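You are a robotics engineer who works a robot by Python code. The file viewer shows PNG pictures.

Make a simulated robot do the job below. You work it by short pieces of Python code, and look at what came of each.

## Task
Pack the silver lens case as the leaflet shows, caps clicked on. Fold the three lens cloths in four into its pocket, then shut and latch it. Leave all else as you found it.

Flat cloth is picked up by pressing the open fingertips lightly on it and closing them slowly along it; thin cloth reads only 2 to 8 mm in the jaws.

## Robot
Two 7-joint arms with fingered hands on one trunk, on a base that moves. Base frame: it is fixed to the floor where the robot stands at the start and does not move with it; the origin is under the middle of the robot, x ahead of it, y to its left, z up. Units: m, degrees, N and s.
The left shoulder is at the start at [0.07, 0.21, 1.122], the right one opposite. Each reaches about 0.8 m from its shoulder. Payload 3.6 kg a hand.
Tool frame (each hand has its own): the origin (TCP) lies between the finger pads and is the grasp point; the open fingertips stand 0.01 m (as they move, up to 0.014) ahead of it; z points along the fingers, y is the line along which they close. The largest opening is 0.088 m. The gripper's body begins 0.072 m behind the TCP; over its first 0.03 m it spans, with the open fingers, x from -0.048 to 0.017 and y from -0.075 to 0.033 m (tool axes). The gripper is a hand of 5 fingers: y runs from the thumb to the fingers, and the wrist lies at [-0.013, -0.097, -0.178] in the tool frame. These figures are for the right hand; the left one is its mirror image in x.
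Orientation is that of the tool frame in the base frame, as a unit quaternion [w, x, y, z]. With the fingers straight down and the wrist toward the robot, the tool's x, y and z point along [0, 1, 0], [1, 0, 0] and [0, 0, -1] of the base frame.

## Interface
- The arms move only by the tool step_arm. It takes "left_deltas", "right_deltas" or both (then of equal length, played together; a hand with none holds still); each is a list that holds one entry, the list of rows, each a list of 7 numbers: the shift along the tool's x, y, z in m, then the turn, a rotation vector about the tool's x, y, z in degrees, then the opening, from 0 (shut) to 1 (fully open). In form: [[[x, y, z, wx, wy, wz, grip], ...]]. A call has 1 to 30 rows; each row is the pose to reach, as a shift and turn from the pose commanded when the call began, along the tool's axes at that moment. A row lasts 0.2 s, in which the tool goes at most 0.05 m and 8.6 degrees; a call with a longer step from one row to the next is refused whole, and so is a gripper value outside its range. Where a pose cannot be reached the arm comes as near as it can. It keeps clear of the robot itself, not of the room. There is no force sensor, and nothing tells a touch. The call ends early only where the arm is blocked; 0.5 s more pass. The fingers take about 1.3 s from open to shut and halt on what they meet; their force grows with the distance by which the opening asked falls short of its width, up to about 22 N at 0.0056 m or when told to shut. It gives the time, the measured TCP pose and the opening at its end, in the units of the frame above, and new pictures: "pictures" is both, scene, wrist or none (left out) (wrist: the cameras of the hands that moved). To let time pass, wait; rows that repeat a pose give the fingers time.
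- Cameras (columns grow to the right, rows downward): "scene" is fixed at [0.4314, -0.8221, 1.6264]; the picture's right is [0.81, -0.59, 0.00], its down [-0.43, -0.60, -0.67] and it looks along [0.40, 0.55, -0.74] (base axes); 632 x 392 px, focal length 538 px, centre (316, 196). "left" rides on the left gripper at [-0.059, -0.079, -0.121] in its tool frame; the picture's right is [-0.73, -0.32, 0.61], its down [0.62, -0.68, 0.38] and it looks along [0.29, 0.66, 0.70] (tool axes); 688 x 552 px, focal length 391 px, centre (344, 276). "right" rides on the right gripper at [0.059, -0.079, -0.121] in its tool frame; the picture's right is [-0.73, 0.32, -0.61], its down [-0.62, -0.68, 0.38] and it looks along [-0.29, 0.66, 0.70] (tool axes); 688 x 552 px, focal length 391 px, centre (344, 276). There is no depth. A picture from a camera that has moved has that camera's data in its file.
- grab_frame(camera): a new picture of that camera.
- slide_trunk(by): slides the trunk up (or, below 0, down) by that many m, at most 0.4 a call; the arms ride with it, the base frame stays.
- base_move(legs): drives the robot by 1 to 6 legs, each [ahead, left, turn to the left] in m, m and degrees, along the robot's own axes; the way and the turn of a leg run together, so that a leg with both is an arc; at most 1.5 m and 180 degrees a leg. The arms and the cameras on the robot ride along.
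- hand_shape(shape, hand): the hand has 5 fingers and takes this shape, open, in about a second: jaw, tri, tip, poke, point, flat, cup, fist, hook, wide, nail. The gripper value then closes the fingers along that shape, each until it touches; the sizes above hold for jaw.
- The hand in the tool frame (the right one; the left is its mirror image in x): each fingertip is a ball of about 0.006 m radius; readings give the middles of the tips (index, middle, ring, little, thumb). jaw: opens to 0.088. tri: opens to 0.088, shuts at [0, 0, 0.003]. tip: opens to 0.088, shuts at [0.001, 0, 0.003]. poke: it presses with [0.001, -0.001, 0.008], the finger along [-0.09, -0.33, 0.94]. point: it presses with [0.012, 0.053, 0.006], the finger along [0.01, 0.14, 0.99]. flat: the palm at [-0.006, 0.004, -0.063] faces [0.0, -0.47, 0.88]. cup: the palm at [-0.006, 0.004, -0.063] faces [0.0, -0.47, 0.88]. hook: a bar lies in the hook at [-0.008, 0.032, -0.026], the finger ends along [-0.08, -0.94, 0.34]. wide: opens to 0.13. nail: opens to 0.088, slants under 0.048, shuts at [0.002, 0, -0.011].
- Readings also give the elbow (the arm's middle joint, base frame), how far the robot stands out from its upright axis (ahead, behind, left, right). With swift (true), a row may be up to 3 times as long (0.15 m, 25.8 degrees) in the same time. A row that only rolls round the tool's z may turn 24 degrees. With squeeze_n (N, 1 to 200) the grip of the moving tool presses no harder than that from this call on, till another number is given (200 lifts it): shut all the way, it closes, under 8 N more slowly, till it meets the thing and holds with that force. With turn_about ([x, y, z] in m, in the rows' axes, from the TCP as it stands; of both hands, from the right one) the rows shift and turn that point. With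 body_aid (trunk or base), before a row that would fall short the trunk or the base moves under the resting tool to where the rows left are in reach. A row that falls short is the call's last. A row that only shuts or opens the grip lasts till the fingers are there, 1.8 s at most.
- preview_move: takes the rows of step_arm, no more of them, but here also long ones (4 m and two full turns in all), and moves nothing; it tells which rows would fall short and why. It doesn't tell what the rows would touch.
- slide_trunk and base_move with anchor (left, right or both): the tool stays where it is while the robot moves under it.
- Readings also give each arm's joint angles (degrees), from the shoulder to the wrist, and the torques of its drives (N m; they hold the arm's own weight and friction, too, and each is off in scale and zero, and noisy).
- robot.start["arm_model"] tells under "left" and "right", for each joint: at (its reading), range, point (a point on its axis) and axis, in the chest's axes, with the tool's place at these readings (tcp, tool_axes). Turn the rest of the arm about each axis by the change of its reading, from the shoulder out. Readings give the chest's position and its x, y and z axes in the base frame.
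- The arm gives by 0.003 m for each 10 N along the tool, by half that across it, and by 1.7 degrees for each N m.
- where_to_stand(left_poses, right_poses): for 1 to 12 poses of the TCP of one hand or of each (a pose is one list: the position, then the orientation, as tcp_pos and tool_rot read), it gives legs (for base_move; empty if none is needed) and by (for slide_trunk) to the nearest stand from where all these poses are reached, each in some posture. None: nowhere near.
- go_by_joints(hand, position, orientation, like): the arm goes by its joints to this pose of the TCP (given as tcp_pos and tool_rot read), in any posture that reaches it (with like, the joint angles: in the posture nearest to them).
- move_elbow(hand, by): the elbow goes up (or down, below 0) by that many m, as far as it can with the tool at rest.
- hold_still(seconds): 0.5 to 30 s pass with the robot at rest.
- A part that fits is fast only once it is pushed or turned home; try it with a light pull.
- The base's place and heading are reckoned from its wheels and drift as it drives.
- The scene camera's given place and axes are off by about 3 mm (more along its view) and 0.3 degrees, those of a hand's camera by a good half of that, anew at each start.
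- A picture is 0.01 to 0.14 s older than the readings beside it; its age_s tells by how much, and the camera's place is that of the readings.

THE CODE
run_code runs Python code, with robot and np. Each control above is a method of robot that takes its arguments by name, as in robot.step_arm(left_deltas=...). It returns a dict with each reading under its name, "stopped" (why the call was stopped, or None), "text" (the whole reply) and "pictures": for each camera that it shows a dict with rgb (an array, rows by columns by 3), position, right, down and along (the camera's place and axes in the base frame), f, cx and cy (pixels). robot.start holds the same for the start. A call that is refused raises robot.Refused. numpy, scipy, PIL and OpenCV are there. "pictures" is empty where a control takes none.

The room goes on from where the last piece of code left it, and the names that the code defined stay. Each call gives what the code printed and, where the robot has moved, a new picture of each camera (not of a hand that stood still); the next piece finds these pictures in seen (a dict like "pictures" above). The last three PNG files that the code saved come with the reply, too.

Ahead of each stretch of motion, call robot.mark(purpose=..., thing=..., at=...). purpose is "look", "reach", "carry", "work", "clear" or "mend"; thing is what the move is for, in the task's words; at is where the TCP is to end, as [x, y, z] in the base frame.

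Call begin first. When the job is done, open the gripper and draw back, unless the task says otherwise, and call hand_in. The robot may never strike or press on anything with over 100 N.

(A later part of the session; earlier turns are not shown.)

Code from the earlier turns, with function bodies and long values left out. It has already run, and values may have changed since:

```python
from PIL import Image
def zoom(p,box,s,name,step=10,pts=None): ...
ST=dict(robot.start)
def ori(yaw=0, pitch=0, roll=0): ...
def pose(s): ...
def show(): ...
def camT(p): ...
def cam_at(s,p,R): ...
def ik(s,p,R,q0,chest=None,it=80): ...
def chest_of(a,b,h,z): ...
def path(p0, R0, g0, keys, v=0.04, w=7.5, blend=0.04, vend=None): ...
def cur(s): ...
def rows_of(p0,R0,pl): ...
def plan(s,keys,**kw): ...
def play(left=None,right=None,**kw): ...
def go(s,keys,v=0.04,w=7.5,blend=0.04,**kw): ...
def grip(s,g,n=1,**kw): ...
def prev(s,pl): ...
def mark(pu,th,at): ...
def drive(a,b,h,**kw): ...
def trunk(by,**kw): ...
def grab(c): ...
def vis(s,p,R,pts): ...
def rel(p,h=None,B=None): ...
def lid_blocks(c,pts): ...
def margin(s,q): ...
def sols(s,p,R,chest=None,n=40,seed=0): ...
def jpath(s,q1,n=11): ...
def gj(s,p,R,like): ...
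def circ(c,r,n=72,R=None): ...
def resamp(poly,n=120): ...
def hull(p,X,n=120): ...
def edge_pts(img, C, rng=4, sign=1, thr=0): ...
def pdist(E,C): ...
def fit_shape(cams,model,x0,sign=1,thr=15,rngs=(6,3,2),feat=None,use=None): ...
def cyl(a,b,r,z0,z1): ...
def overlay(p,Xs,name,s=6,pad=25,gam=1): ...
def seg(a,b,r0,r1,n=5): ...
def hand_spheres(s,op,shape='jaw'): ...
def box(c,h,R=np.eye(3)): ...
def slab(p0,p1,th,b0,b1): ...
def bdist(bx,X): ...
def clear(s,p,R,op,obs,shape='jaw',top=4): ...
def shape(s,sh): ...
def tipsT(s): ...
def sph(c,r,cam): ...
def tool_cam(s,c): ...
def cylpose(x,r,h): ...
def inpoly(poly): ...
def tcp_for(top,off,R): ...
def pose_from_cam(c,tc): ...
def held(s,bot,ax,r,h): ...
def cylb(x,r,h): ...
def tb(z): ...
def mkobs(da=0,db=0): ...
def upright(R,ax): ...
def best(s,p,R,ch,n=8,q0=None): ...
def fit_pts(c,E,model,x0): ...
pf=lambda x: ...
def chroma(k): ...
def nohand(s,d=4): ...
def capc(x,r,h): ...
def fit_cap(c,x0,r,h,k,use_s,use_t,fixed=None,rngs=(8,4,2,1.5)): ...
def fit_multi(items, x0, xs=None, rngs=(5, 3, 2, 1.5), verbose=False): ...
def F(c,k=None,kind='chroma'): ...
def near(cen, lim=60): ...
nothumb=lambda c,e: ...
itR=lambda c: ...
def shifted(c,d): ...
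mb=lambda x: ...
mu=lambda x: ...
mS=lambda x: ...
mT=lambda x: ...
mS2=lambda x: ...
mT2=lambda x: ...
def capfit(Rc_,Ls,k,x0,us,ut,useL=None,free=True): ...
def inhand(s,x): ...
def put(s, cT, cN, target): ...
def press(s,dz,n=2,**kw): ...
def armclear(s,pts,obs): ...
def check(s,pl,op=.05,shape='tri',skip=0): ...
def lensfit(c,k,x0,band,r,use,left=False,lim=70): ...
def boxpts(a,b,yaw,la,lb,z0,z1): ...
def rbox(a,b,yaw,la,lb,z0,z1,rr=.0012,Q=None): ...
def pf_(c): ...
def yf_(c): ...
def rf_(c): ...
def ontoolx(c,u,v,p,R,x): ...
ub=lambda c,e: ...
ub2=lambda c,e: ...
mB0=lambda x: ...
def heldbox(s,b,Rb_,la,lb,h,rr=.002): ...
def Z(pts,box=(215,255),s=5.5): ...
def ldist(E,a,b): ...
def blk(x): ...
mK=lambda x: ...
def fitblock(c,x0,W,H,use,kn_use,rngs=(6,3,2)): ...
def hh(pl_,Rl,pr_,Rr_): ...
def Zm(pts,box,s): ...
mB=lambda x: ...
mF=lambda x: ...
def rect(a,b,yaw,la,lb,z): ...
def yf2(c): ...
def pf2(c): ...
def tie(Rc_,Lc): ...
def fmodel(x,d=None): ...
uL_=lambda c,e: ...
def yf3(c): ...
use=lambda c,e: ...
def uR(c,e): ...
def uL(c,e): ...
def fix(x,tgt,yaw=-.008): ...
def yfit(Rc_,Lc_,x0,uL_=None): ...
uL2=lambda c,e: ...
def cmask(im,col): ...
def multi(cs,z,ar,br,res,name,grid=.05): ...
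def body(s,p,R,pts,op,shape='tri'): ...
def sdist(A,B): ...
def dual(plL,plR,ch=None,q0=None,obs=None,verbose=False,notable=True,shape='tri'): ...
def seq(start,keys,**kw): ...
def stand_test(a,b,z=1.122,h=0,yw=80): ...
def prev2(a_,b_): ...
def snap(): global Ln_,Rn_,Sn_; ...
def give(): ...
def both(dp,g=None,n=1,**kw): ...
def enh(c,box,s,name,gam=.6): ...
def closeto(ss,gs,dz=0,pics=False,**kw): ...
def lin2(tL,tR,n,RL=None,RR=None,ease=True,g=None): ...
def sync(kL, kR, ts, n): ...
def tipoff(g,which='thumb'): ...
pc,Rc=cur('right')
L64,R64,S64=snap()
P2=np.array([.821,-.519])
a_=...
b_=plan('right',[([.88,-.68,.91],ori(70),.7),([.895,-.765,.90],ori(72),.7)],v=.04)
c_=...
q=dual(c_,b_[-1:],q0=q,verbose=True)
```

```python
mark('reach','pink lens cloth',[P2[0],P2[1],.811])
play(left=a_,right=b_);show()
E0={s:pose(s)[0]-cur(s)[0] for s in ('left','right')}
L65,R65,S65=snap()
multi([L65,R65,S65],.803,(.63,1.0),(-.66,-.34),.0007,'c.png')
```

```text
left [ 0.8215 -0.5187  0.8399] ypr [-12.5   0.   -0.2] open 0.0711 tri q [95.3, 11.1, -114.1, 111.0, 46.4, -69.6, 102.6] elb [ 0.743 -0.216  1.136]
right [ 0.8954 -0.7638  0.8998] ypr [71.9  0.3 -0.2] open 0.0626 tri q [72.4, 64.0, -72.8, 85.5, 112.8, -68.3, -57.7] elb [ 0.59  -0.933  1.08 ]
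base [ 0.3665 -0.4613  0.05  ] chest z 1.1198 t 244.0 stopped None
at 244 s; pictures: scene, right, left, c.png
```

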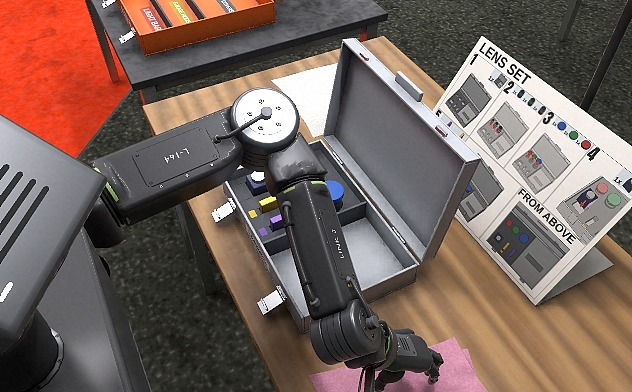

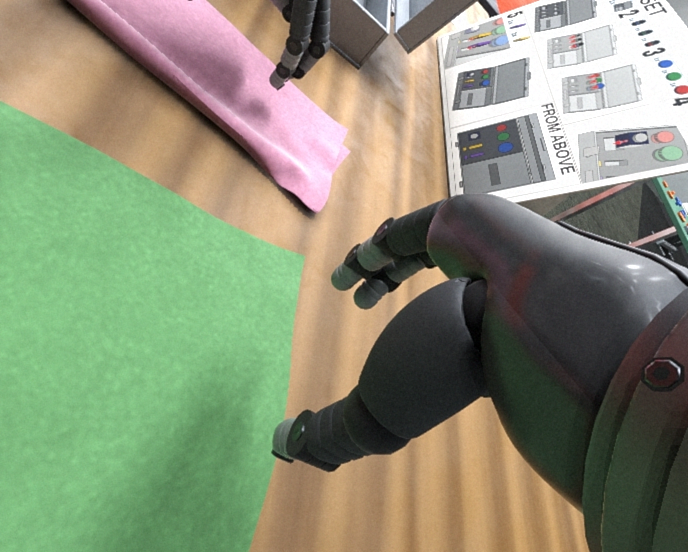

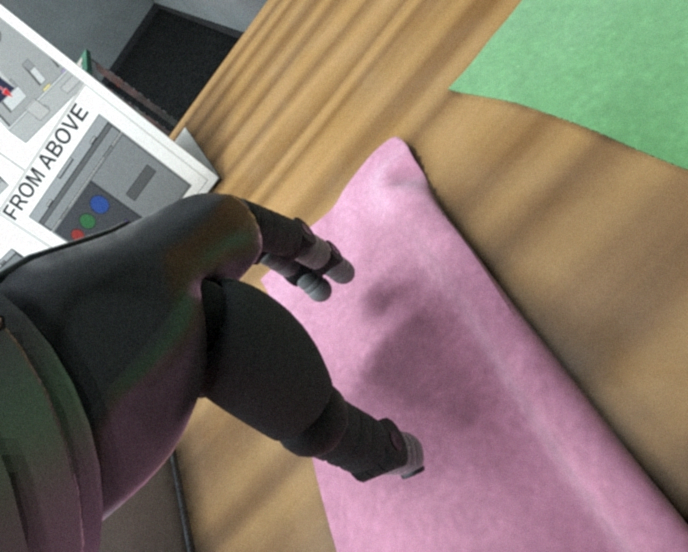

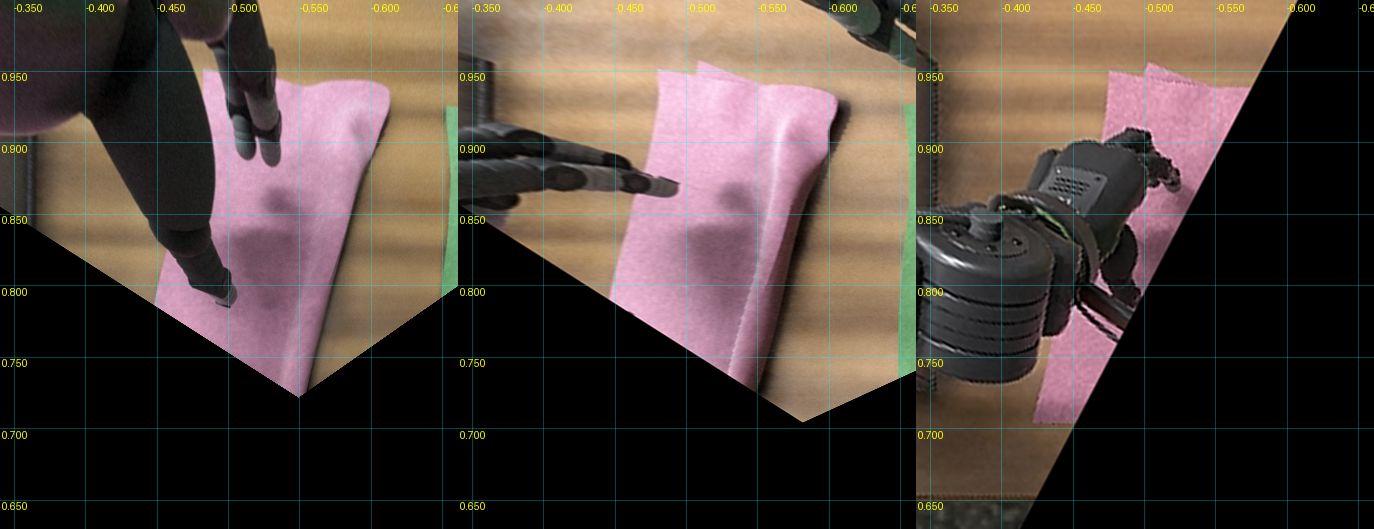

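```python
tL=np.array([.822,-.520,.8105])-E0['left']
go('left',[(tL+[0,0,.006],ori(-13.5,0),.8),(tL,None,.8)],v=.012,blend=.003);give()
gv=(pose('left')[0]-cur('left')[0]-E0['left'])[2]
dz=float(np.clip(gv-.0018,-.002,.001));print(dz)
mark('work','pink lens cloth',tL)
closeto(['left'],[.73,.66,.58,.50,.42],dz);give();print(ST['left_fingertips'])
La=grab('left');Ra=grab('right')
```

```text
left [ 0.8217 -0.5202  0.8108] give [-0.0003 -0.0002  0.0003] open 0.0708 tips z [0.8065 0.8074 0.8087]
right [ 0.8952 -0.764   0.8997] give [-0.0002 -0.0001 -0.0001] open 0.0626 tips z [0.8955 0.8955 0.8965]
-0.001500000000000033
left [ 0.8222 -0.5211  0.8108] give [ 0.0002 -0.0011  0.0018] open 0.0397 tips z [0.8065 0.8076 0.8073]
right [ 0.8952 -0.764   0.8996] give [-0.0002 -0.0001 -0.0002] open 0.0626 tips z [0.8954 0.8954 0.8964]
[[-0.0062, 0.025, 0.0044], [0.0071, 0.0249, 0.0033], [0.0206, -0.0066, -0.0455], [0.0306, -0.0075, -0.052], [0.0003, -0.0265, 0.0034]]
at 248 s; pictures: scene, left
```

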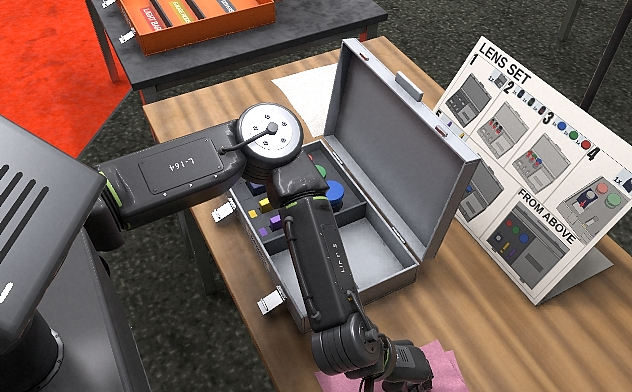

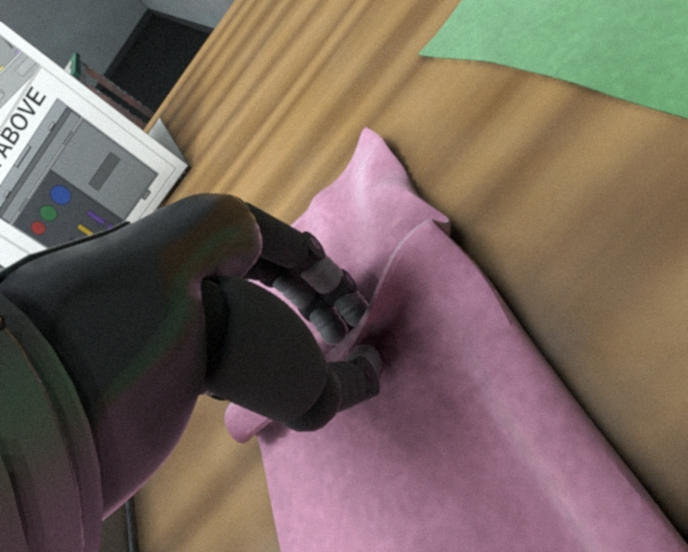

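```python
closeto(['left'],[.15,0]);give();print(ST['left_fingertips'])
L66,R66,S66=snap()
multi([L66,R66,S66],.803,(.63,1.0),(-.66,-.34),.0007,'c.png')
enh(L66,(190,100,560,500),2.6,'a.png',gam=.9);enh(R66,(60,0,400,240),3,'b.png',gam=1.2)
```

```text
left [ 0.822  -0.5207  0.8106] give [ 0.     -0.0007  0.0016] open 0.038 tips z [0.8073 0.8073 0.808 ]
right [ 0.8951 -0.764   0.8997] give [-0.0003 -0.0001 -0.0001] open 0.0626 tips z [0.8955 0.8955 0.8965]
[[-0.0069, 0.0237, 0.0033], [0.0071, 0.0249, 0.0033], [0.0208, -0.0074, -0.047], [0.0302, -0.0069, -0.0515], [-0.0006, -0.0262, 0.0026]]
at 259 s; pictures: scene, left, c.png, a.png, b.png
```

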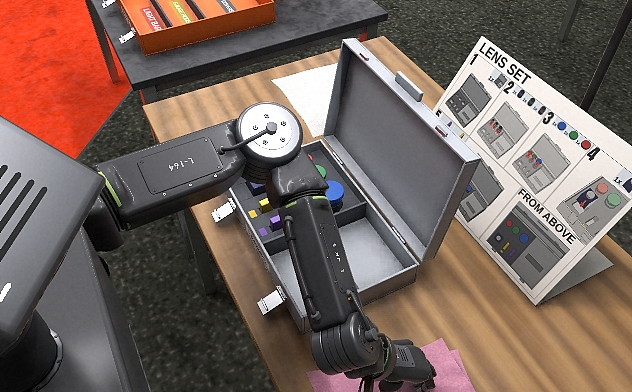

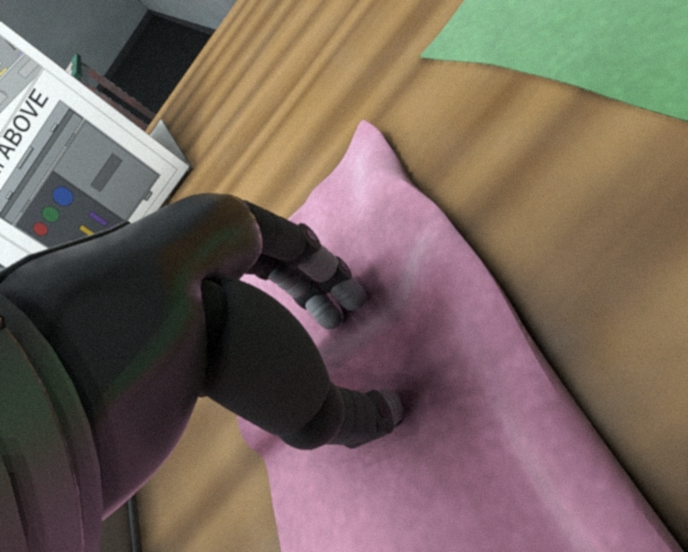

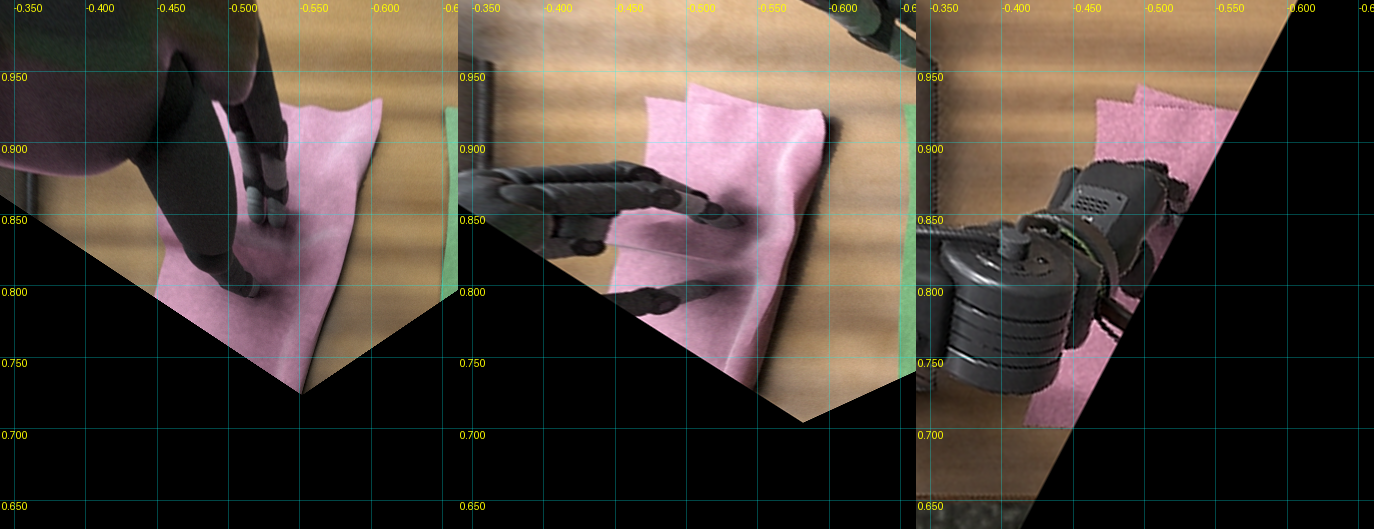

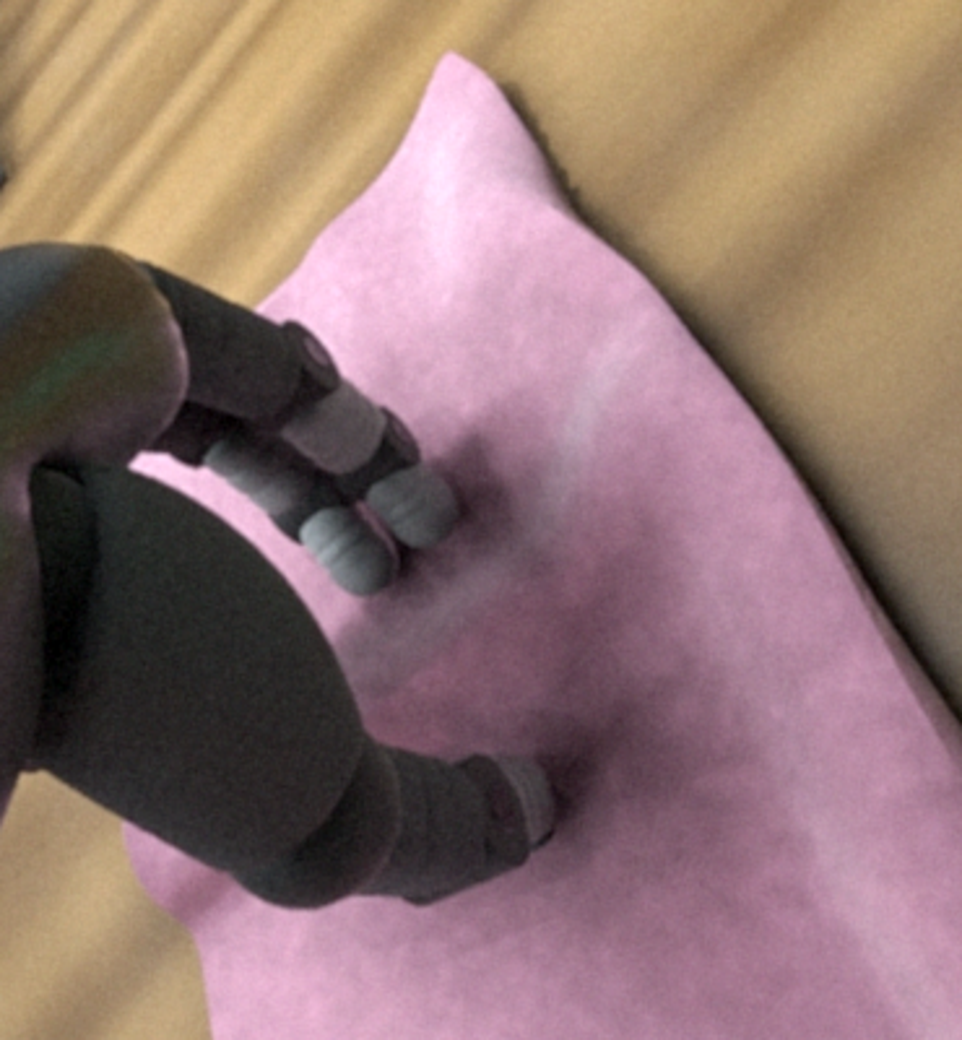

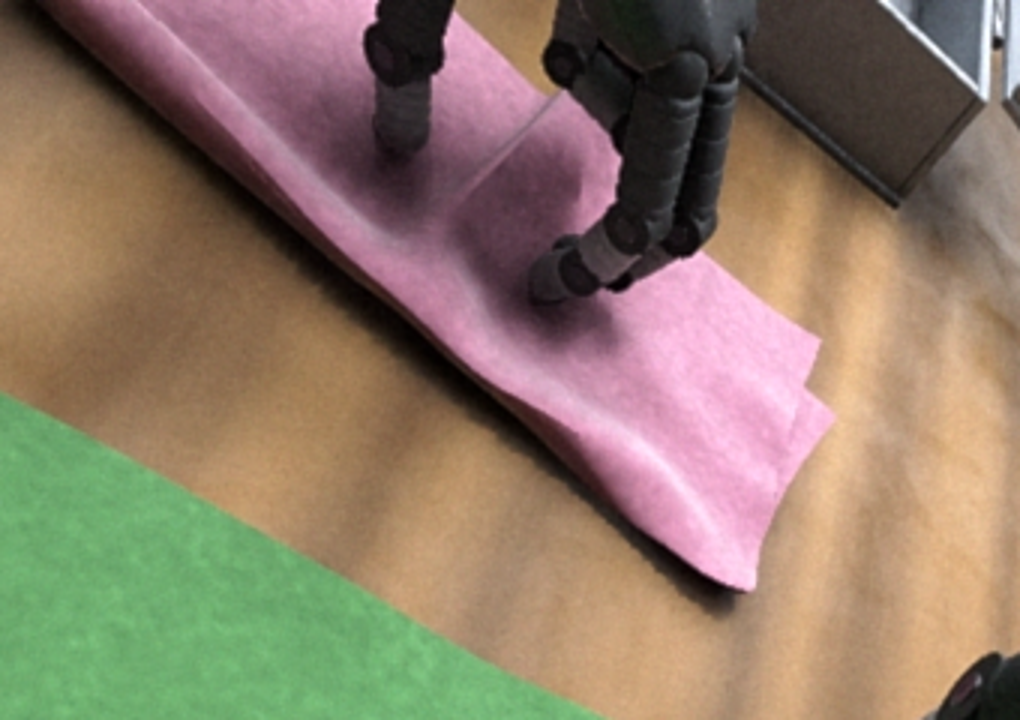

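```python
import time
ims=[]
for i in range(4):
    r=robot.grab_frame(camera='left');c=r['pictures']['left'];ims.append(c['rgb'][220:460,250:470]);print({k:v for k,v in r.items() if k in('time_s','left_opening','left_fingertips')},c.get('age_s'));time.sleep(.3)
Image.fromarray(np.concatenate(ims,1)).resize((1320,360)).save('a.png')
print(ST['text'][:900]);print(r['text'][:600])
```

```text
{} 0.031
{} 0.031
{} 0.031
{} 0.031
time_s: 258.5
left_tcp_pos: [0.7388, -0.6333, 0.8106]
left_tool_rot: [0.001, 0.828, 0.561, 0.0]
left_opening: 0.038
left_shape: tri
left_fingertips: [[-0.0069, 0.0237, 0.0033], [0.0071, 0.0249, 0.0033], [0.0208, -0.0074, -0.047], [0.0302, -0.0069, -0.0515], [-0.0006, -0.0262, 0.0026]]
left_joint angles: [91.4, 10.2, -115.9, 108.4, 42.2, -68.1, 102.8]
left_joint torques: [14.24, 0.13, 3.8, -0.11, -0.09, -0.28, -0.03]
left_elbow: [0.704, -0.324, 1.115]
right_tcp_pos: [0.7762, -0.8845, 0.8997]
right_tool_rot: [0.002, 0.228, 0.974, 0.002]
right_opening: 0.0626
right_shape: tri
right_fingertips: [[0.0065, 0.0361, 0.0044], [-0.0068, 0.0361, 0.0044], [-0.0211, -0.0061, -0.0459], [-0.031, -0.0071, -0.0515], [0.0005, -0.0378, 0.003]]
right_joint angles: [72.4, 63.9, -72.8, 85.4, 112.9, -68.3, -57.7]
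right_joint torques: [11.43, 3.12, 6.91, 0.49, 0.45, 0.28, -0.04]
right_elbow: [0.45, -1.008, 1.08
taken
at 259 s; pictures: a.png
```

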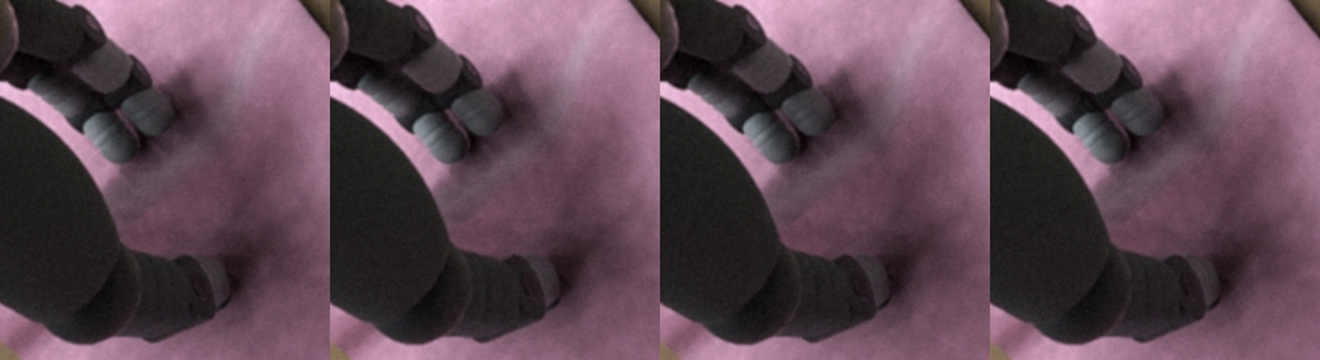

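```python
pc,Rc=cur('left')
gs=[.48,.42,.36,.30,.24,.18,.12,.06,0]
pl=[(pc+[0,0,.0008+.0001*(i%2)],Rc,g) for i,g in enumerate(gs)]
t0=ST['time_s'];play(left=pl,squeeze_n=200);give();print(ST['left_fingertips'],ST['time_s']-t0)
L66,R66,S66=snap()
enh(L66,(190,100,560,500),2.6,'a.png',gam=.9);enh(R66,(60,0,400,240),3,'b.png',gam=1.2)
```

```text
left [ 0.8218 -0.5206  0.8104] give [-0.0002 -0.0006  0.0006] open 0.009 tips z [0.8074 0.8095 0.8116]
right [ 0.8952 -0.7641  0.8996] give [-0.0002 -0.0002 -0.0002] open 0.0626 tips z [0.8954 0.8954 0.8964]
[[-0.0077, 0.0113, 0.003], [0.0097, 0.007, 0.0009], [0.0204, -0.0049, -0.054], [0.031, -0.0046, -0.0593], [-0.0016, -0.0008, -0.0012]] 3.1000000000000227
at 262 s; pictures: scene, left, a.png, b.png
```

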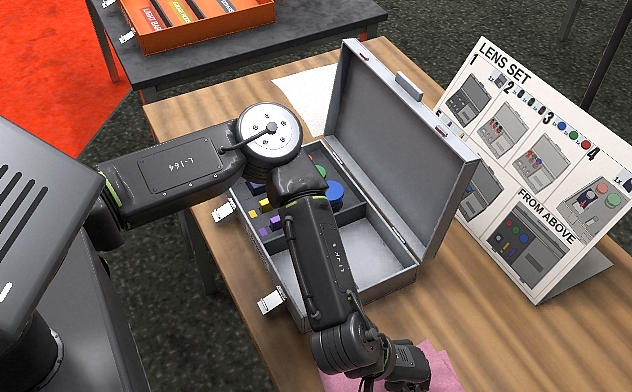

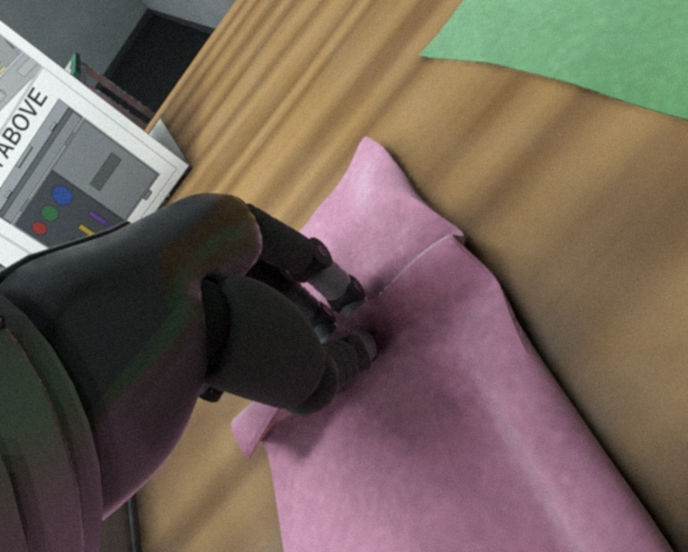

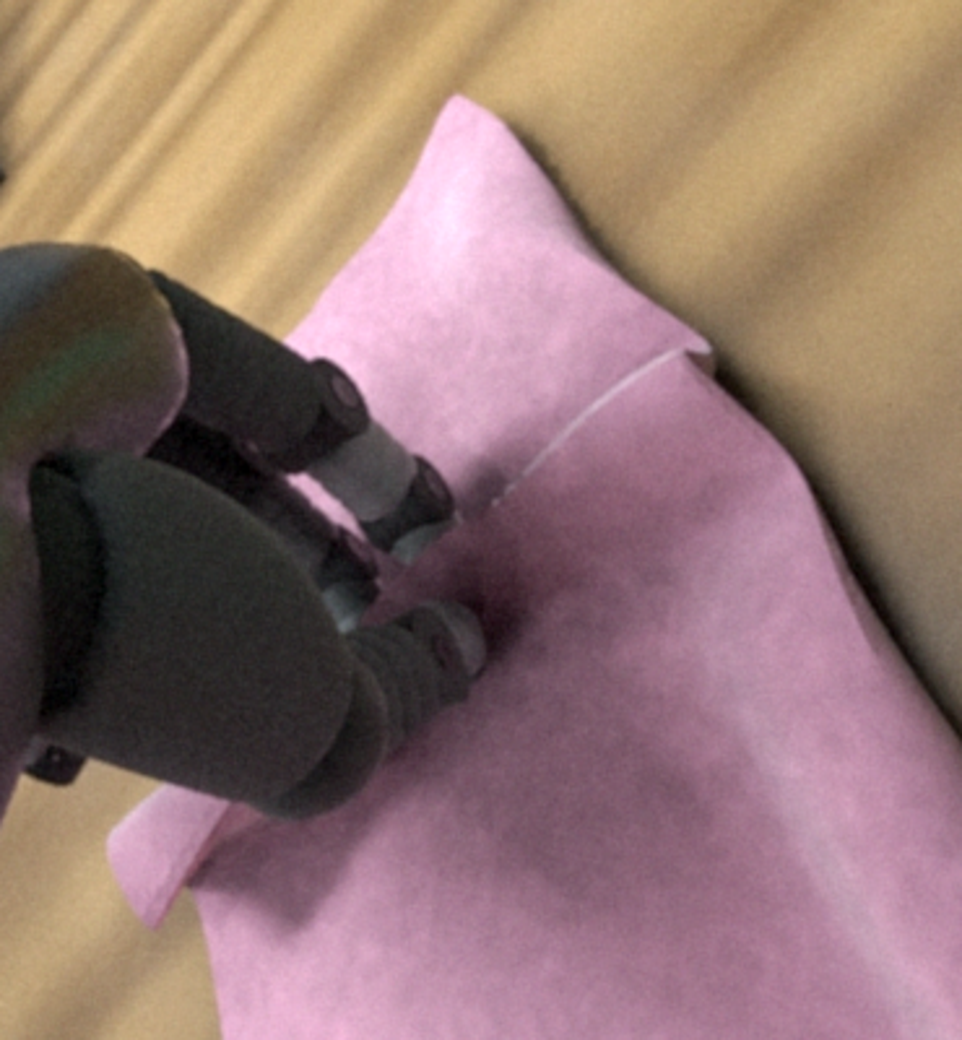

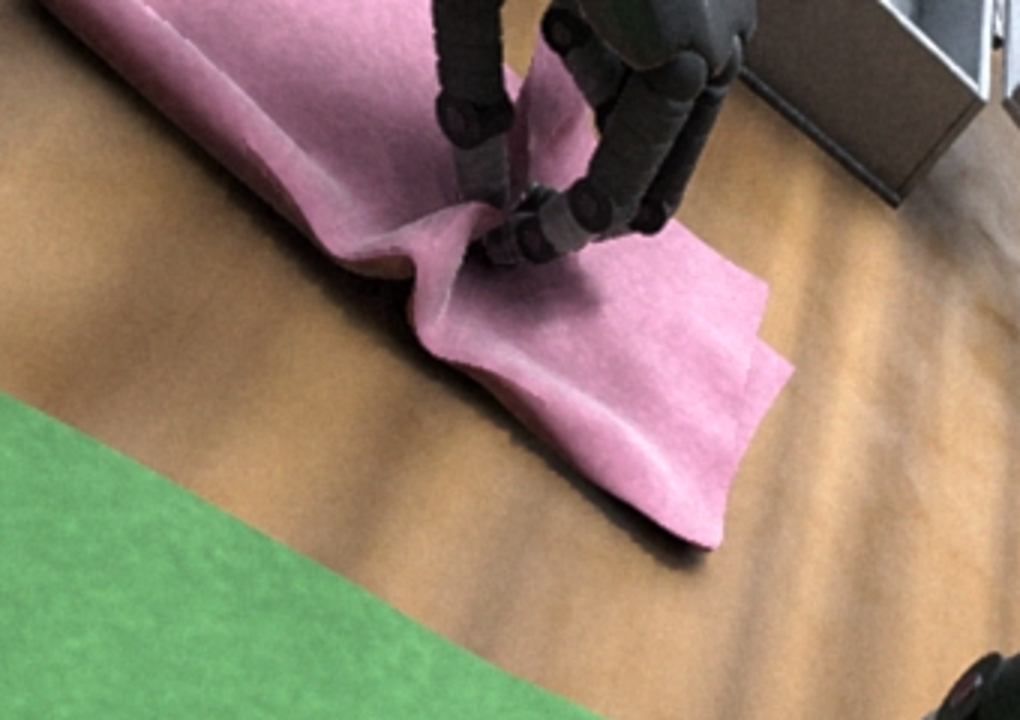

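```python
multi([L66,R66,S66],.803,(.63,1.0),(-.66,-.34),.0007,'c.png')
pc,Rc=cur('left')
mark('work','pink lens cloth',[.825,-.515,.96])
pl=plan('left',[(pc+[0,0,.06],ori(-14,3),0),([.825,-.518,.96],ori(-20,8),0)],v=.016,w=4)
print(len(pl));play(left=pl);give()
L67,R67,S67=snap()
zoom(S67,(300,250,520,392),4,'a.png',0)
```

```text
11
left [ 0.8259 -0.5179  0.9598] give [ 0.0003 -0.0002 -0.0001] open 0.0032 tips z [0.9577 0.9592 0.9617]
right [ 0.8954 -0.764   0.8995] give [ 0.     -0.0002 -0.0003] open 0.0626 tips z [0.8953 0.8953 0.8963]
at 265 s; pictures: scene, left, c.png, a.png
```

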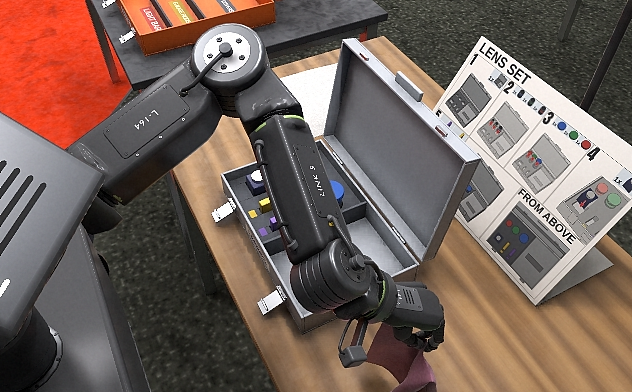

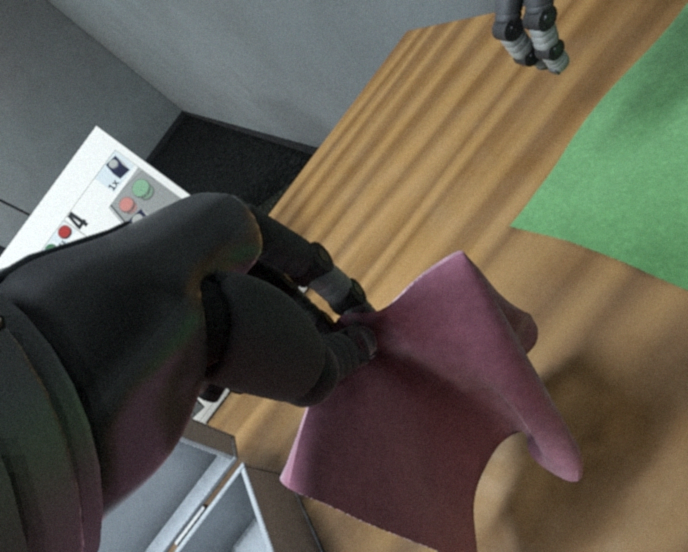

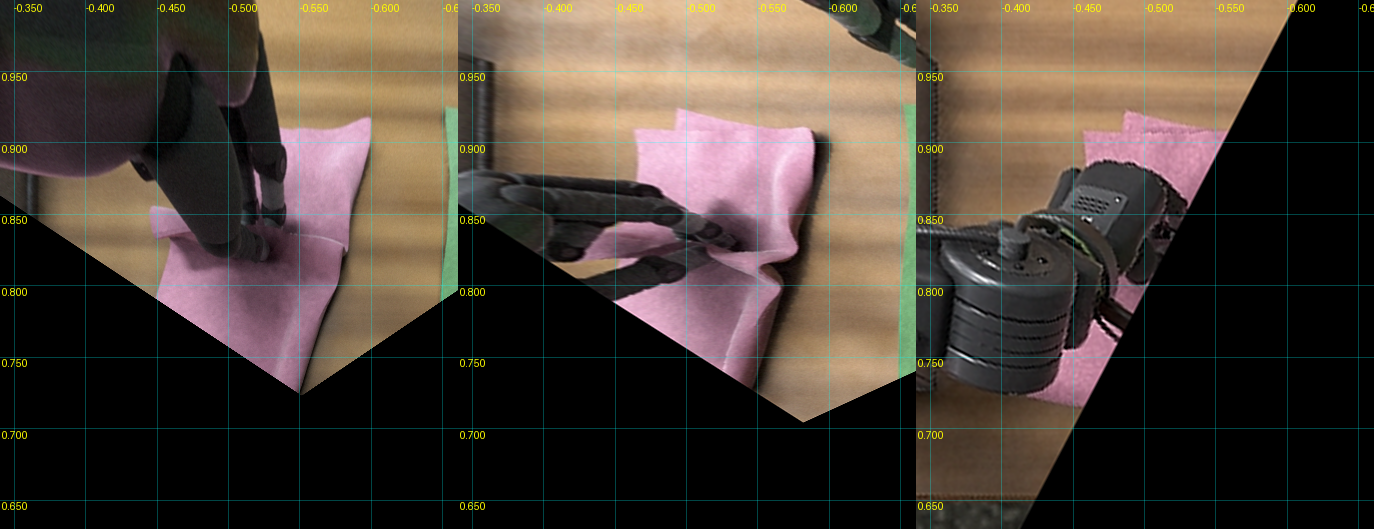

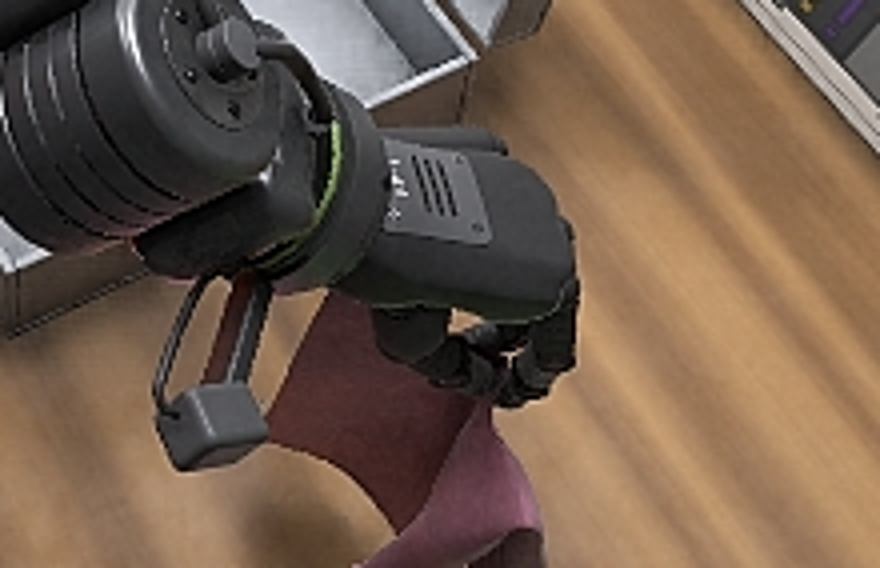

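```python
Image.fromarray(R67['rgb']).save('a.png')
enh(L67,(240,220,620,552),2.8,'b.png',gam=.8)
print(ST['left_fingertips'])
```

```text
[[-0.0079, 0.0099, 0.0035], [0.0089, 0.0027, 0.001], [0.0212, -0.0044, -0.055], [0.031, -0.0046, -0.0593], [-0.0029, 0.0009, -0.0018]]
at 265 s; pictures: a.png, b.png
```

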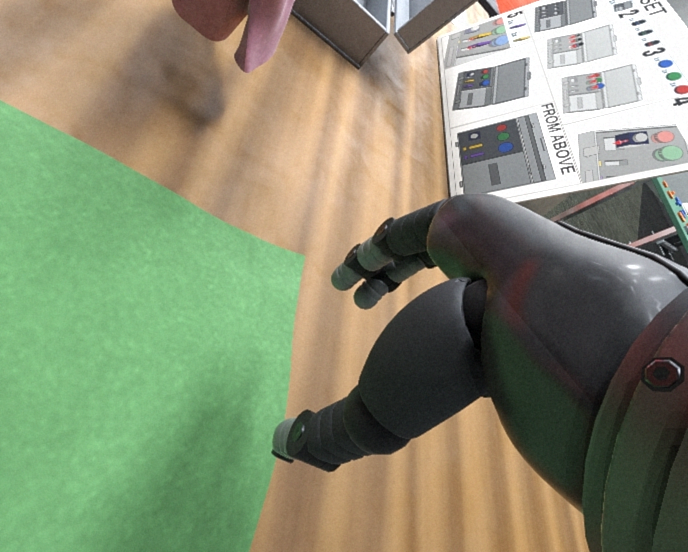

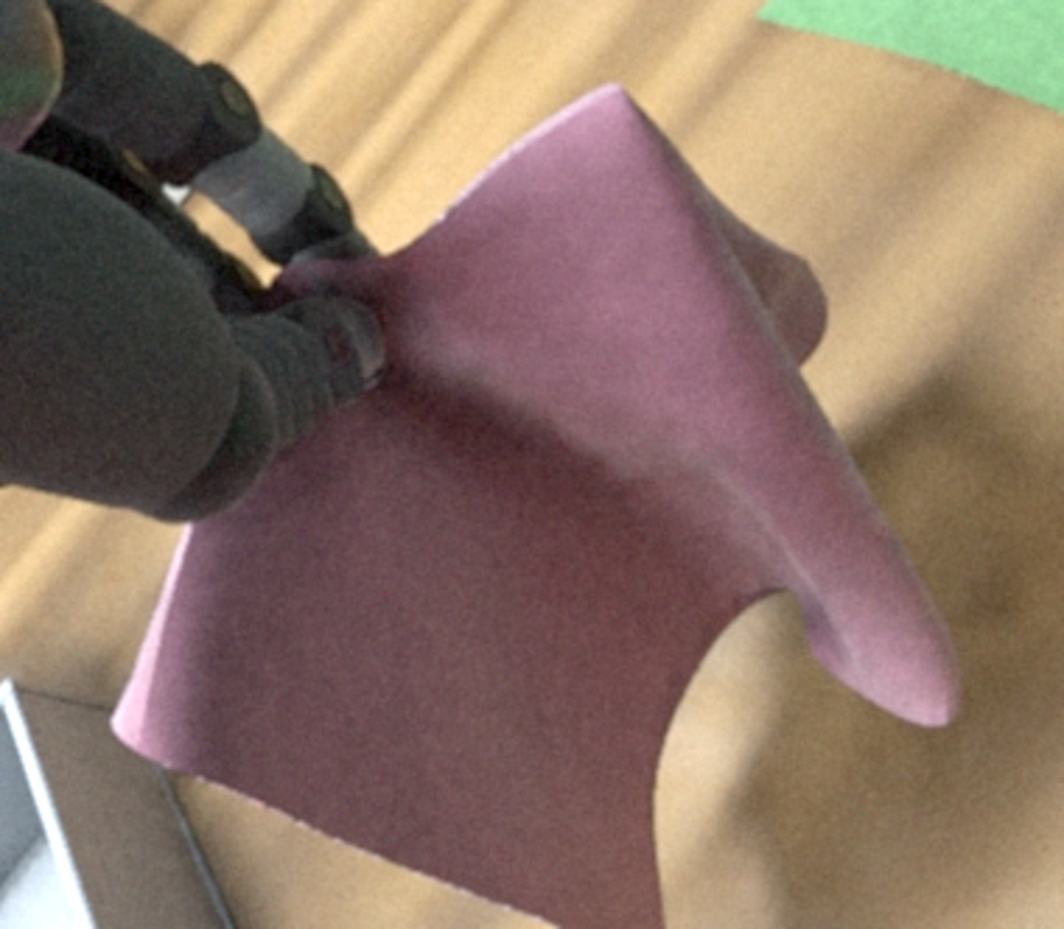

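```python
OBS=mkobs(.001,-.003)
OBS['purple']=box([.795,-.147,.83],[.025,.007,.023]);OBS['bluecap']=box([.905,-.135,.85],[.03,.03,.016])
pl=plan('left',[([.862,-.47,.955],ori(-88,8),0),([.866,-.36,.915],ori(-90,14),0),([.866,-.27,.888],ori(-90,18),0),([.866,-.205,.876],ori(-90,18),0)],v=.02,w=6.5)
print(len(pl));q=dual(pl,b_[-1:]);t=prev('left',pl);print(t[:60])
```

```text
26
  {'l err': (-0.0002, 5), 'l marg': (14.5, 25), 'l hand': (0.021, 'div', 25), 'l arm': (0.074, 'lidT', 16), 'l chest': (0.171, 0), 'r err': (-0.0001, 0), 'r marg': (12.4, 0), 'r hand': (0.169, 'wall', 0), 'r arm': (0.089, 'wall', 0), 'r chest': (0.281, 0), 'hh': (0.191, 0), 'aa': (0.221, 0)}
  end q [ 77.  62. -91.  81. 143. -67. -90.] [0.6  0.01 1.08] [ 72.  63. -73.  84. 113. -69. -59.] [ 0.59 -0.93  1.08]
every row is in reach
left fingertips at the last pose, as n
at 265 s; pictures: scene
```

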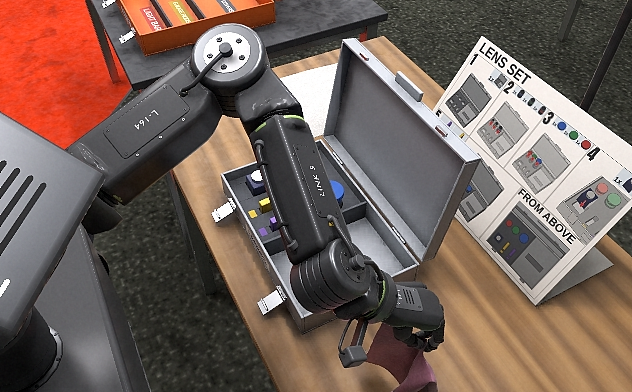

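```python
mark('carry','pink lens cloth',[.866,-.215,.85])
play(left=pl[:21]);show()
L68,R68,S68=snap()
zoom(S68,(260,190,480,370),4.5,'a.png',0)
rest=pl[21:]
```

```text
left [ 0.8658 -0.2852  0.8928] ypr [-89.9  17.5   0.2] open 0.0032 tri q [81.6, 58.1, -93.4, 91.3, 139.3, -56.2, -78.4] elb [ 0.622 -0.004  1.09 ]
right [ 0.8953 -0.763   0.8998] ypr [71.9  0.2 -0.2] open 0.0626 tri q [72.4, 64.0, -72.8, 85.4, 112.9, -68.4, -57.8] elb [ 0.59  -0.933  1.079]
base [ 0.3665 -0.4613  0.05  ] chest z 1.1192 t 269.8 stopped None
at 270 s; pictures: scene, left, a.png
```

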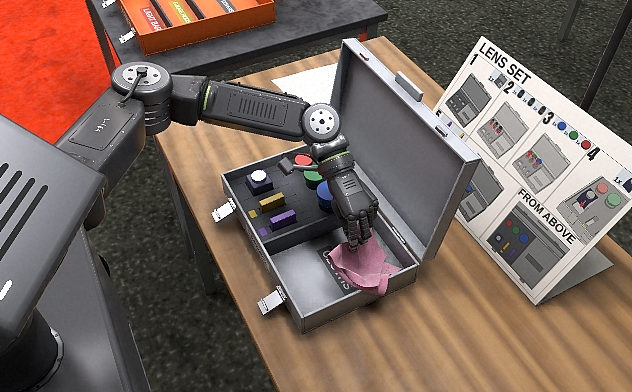

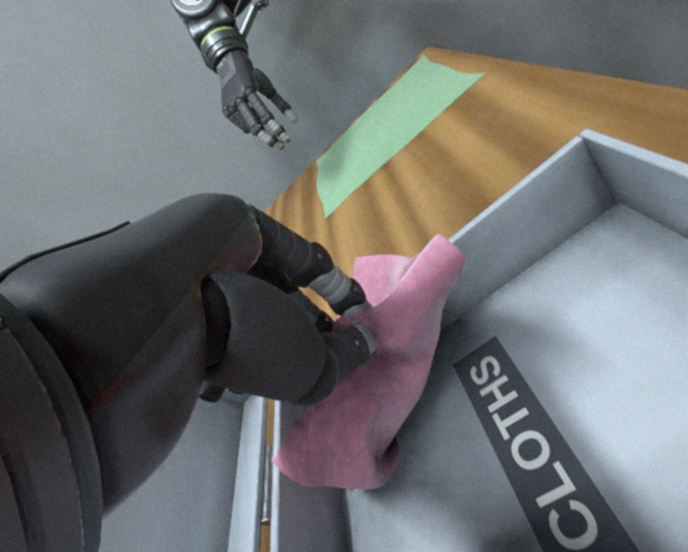

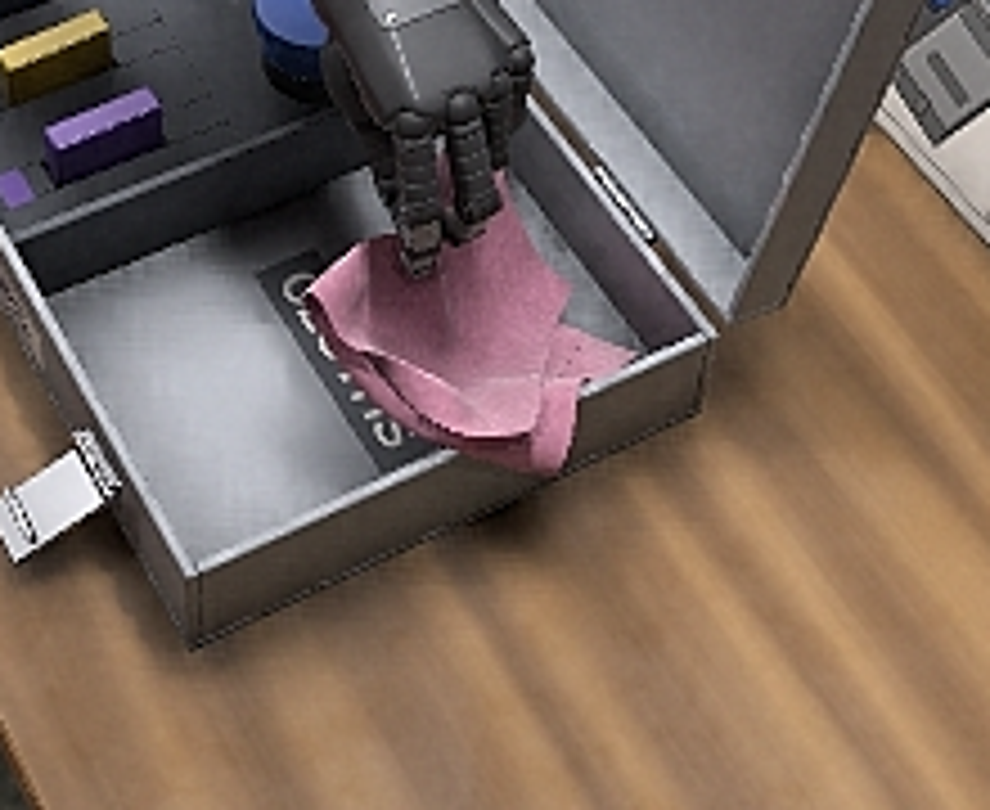

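```python
pl=plan('left',[([.866,-.205,.872],ori(-90,18),0)],v=.016)
play(left=pl);show()
L69,R69,S69=snap()
zoom(S69,(260,190,480,370),4.5,'a.png',0)
```

```text
left [ 0.866  -0.204   0.8721] ypr [-90.   17.9  -0.1] open 0.0032 tri q [76.1, 62.6, -89.6, 81.5, 142.4, -66.7, -89.6] elb [0.599 0.01  1.08 ]
right [ 0.8954 -0.7631  0.8999] ypr [71.9  0.2 -0.2] open 0.0626 tri q [72.4, 64.0, -72.8, 85.4, 112.9, -68.4, -57.8] elb [ 0.59  -0.933  1.079]
base [ 0.3665 -0.4613  0.05  ] chest z 1.1194 t 272.1 stopped None
at 272 s; pictures: scene, left, a.png
```

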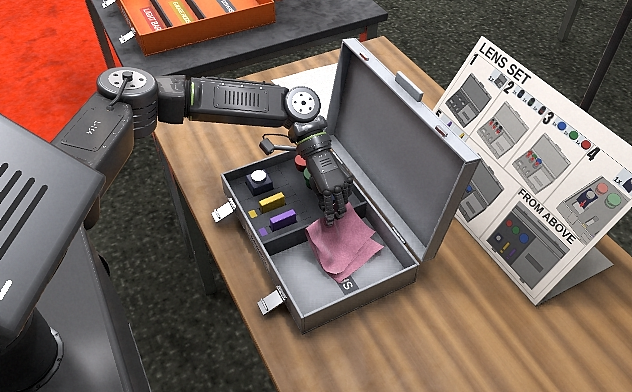

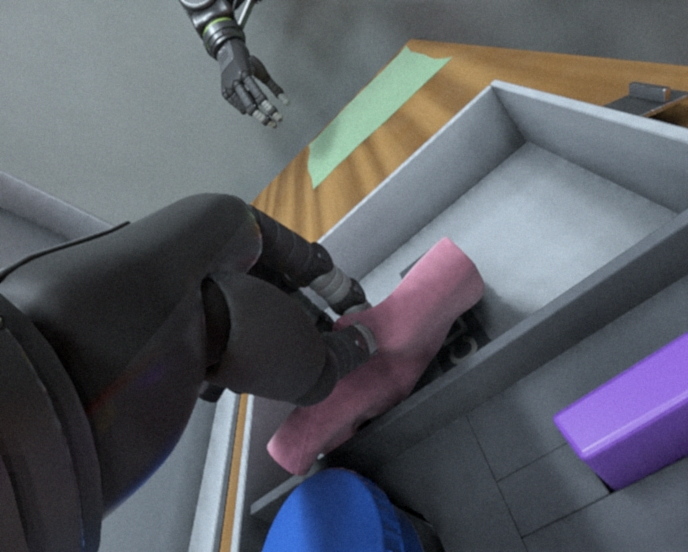

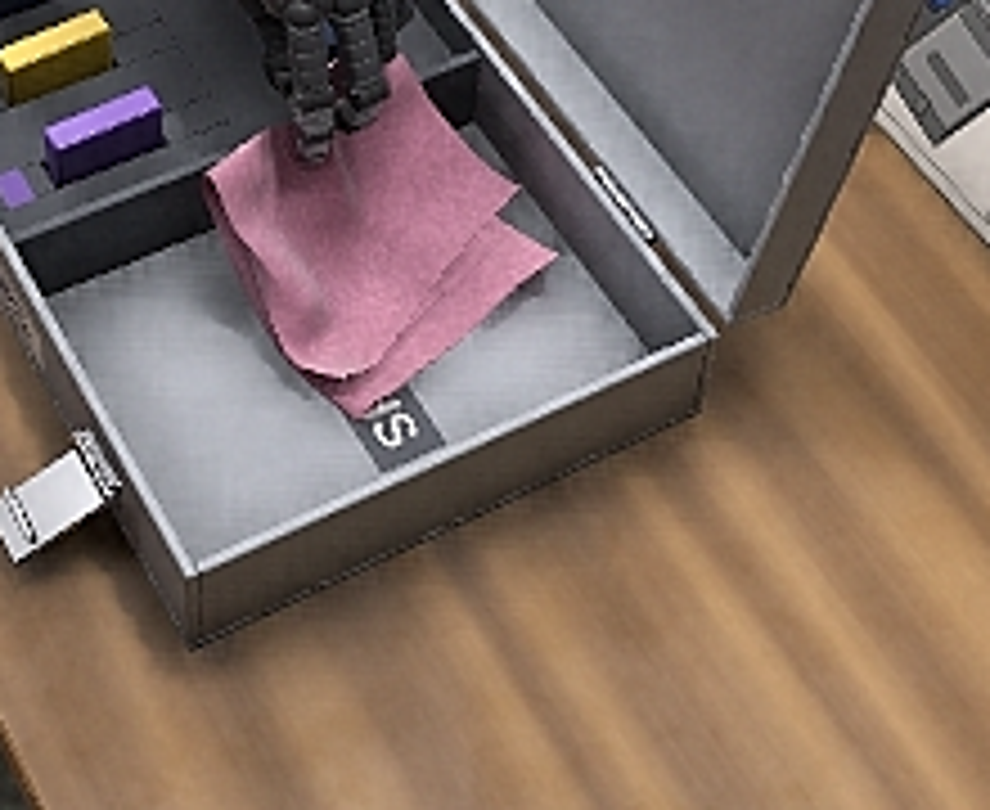

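```python
for b,z,pt,op in [(-.228,.84,18,.02),(-.232,.835,15,.02),(-.232,.83,10,.02),(-.235,.83,15,.025)]:
    print(b,z,pt,clear('left',[.866,b,z],ori(-90,pt),op,OBS,'tri',2))
multi([S69],.81,(.70,1.0),(-.40,-.12),.0005,'c.png')
```

```text
-0.228 0.84 18 [(0.0049, 'thumb', 'div'), (0.0107, 'thumb', 'bluecap')]
-0.232 0.835 15 [(0.0072, 'thumb', 'div'), (0.0131, 'thumb', 'bluecap')]
-0.232 0.83 10 [(0.0072, 'thumb', 'div'), (0.0158, 'thumb', 'bluecap')]
-0.235 0.83 15 [(0.0046, 'thumb', 'div'), (0.0111, 'thumb', 'bluecap')]
at 272 s; pictures: c.png
```

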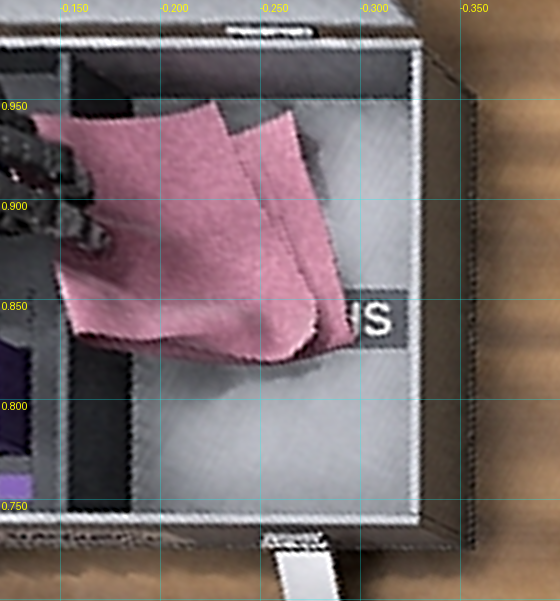

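```python
pl=plan('left',[([.862,-.235,.875],ori(-86,24),0),([.860,-.255,.862],ori(-84,24),0)],v=.012,w=4,blend=.015)
dual(pl,b_[-1:]);play(left=pl)
L70,R70,S70=snap()
zoom(S70,(260,190,480,370),4.5,'a.png',0);multi([S70],.81,(.70,1.0),(-.40,-.12),.0005,'c.png')
```

```text
{'l err': (-0.0001, 0), 'l marg': (15.7, 0), 'l hand': (0.021, 'div', 0), 'l arm': (0.071, 'bluecap', 5), 'l chest': (0.283, 0), 'r err': (-0.0001, 0), 'r marg': (12.0, 0), 'r hand': (0.169, 'wall', 0), 'r arm': (0.09, 'wall', 0), 'r chest': (0.282, 0), 'hh': (0.43, 5), 'aa': (0.3, 0)}
  end q [ 71.  63. -89.  90. 146. -53. -88.] [0.6  0.01 1.07] [ 72.  64. -73.  84. 113. -69. -59.] [ 0.59 -0.93  1.08]
at 274 s; pictures: scene, left, a.png, c.png
```

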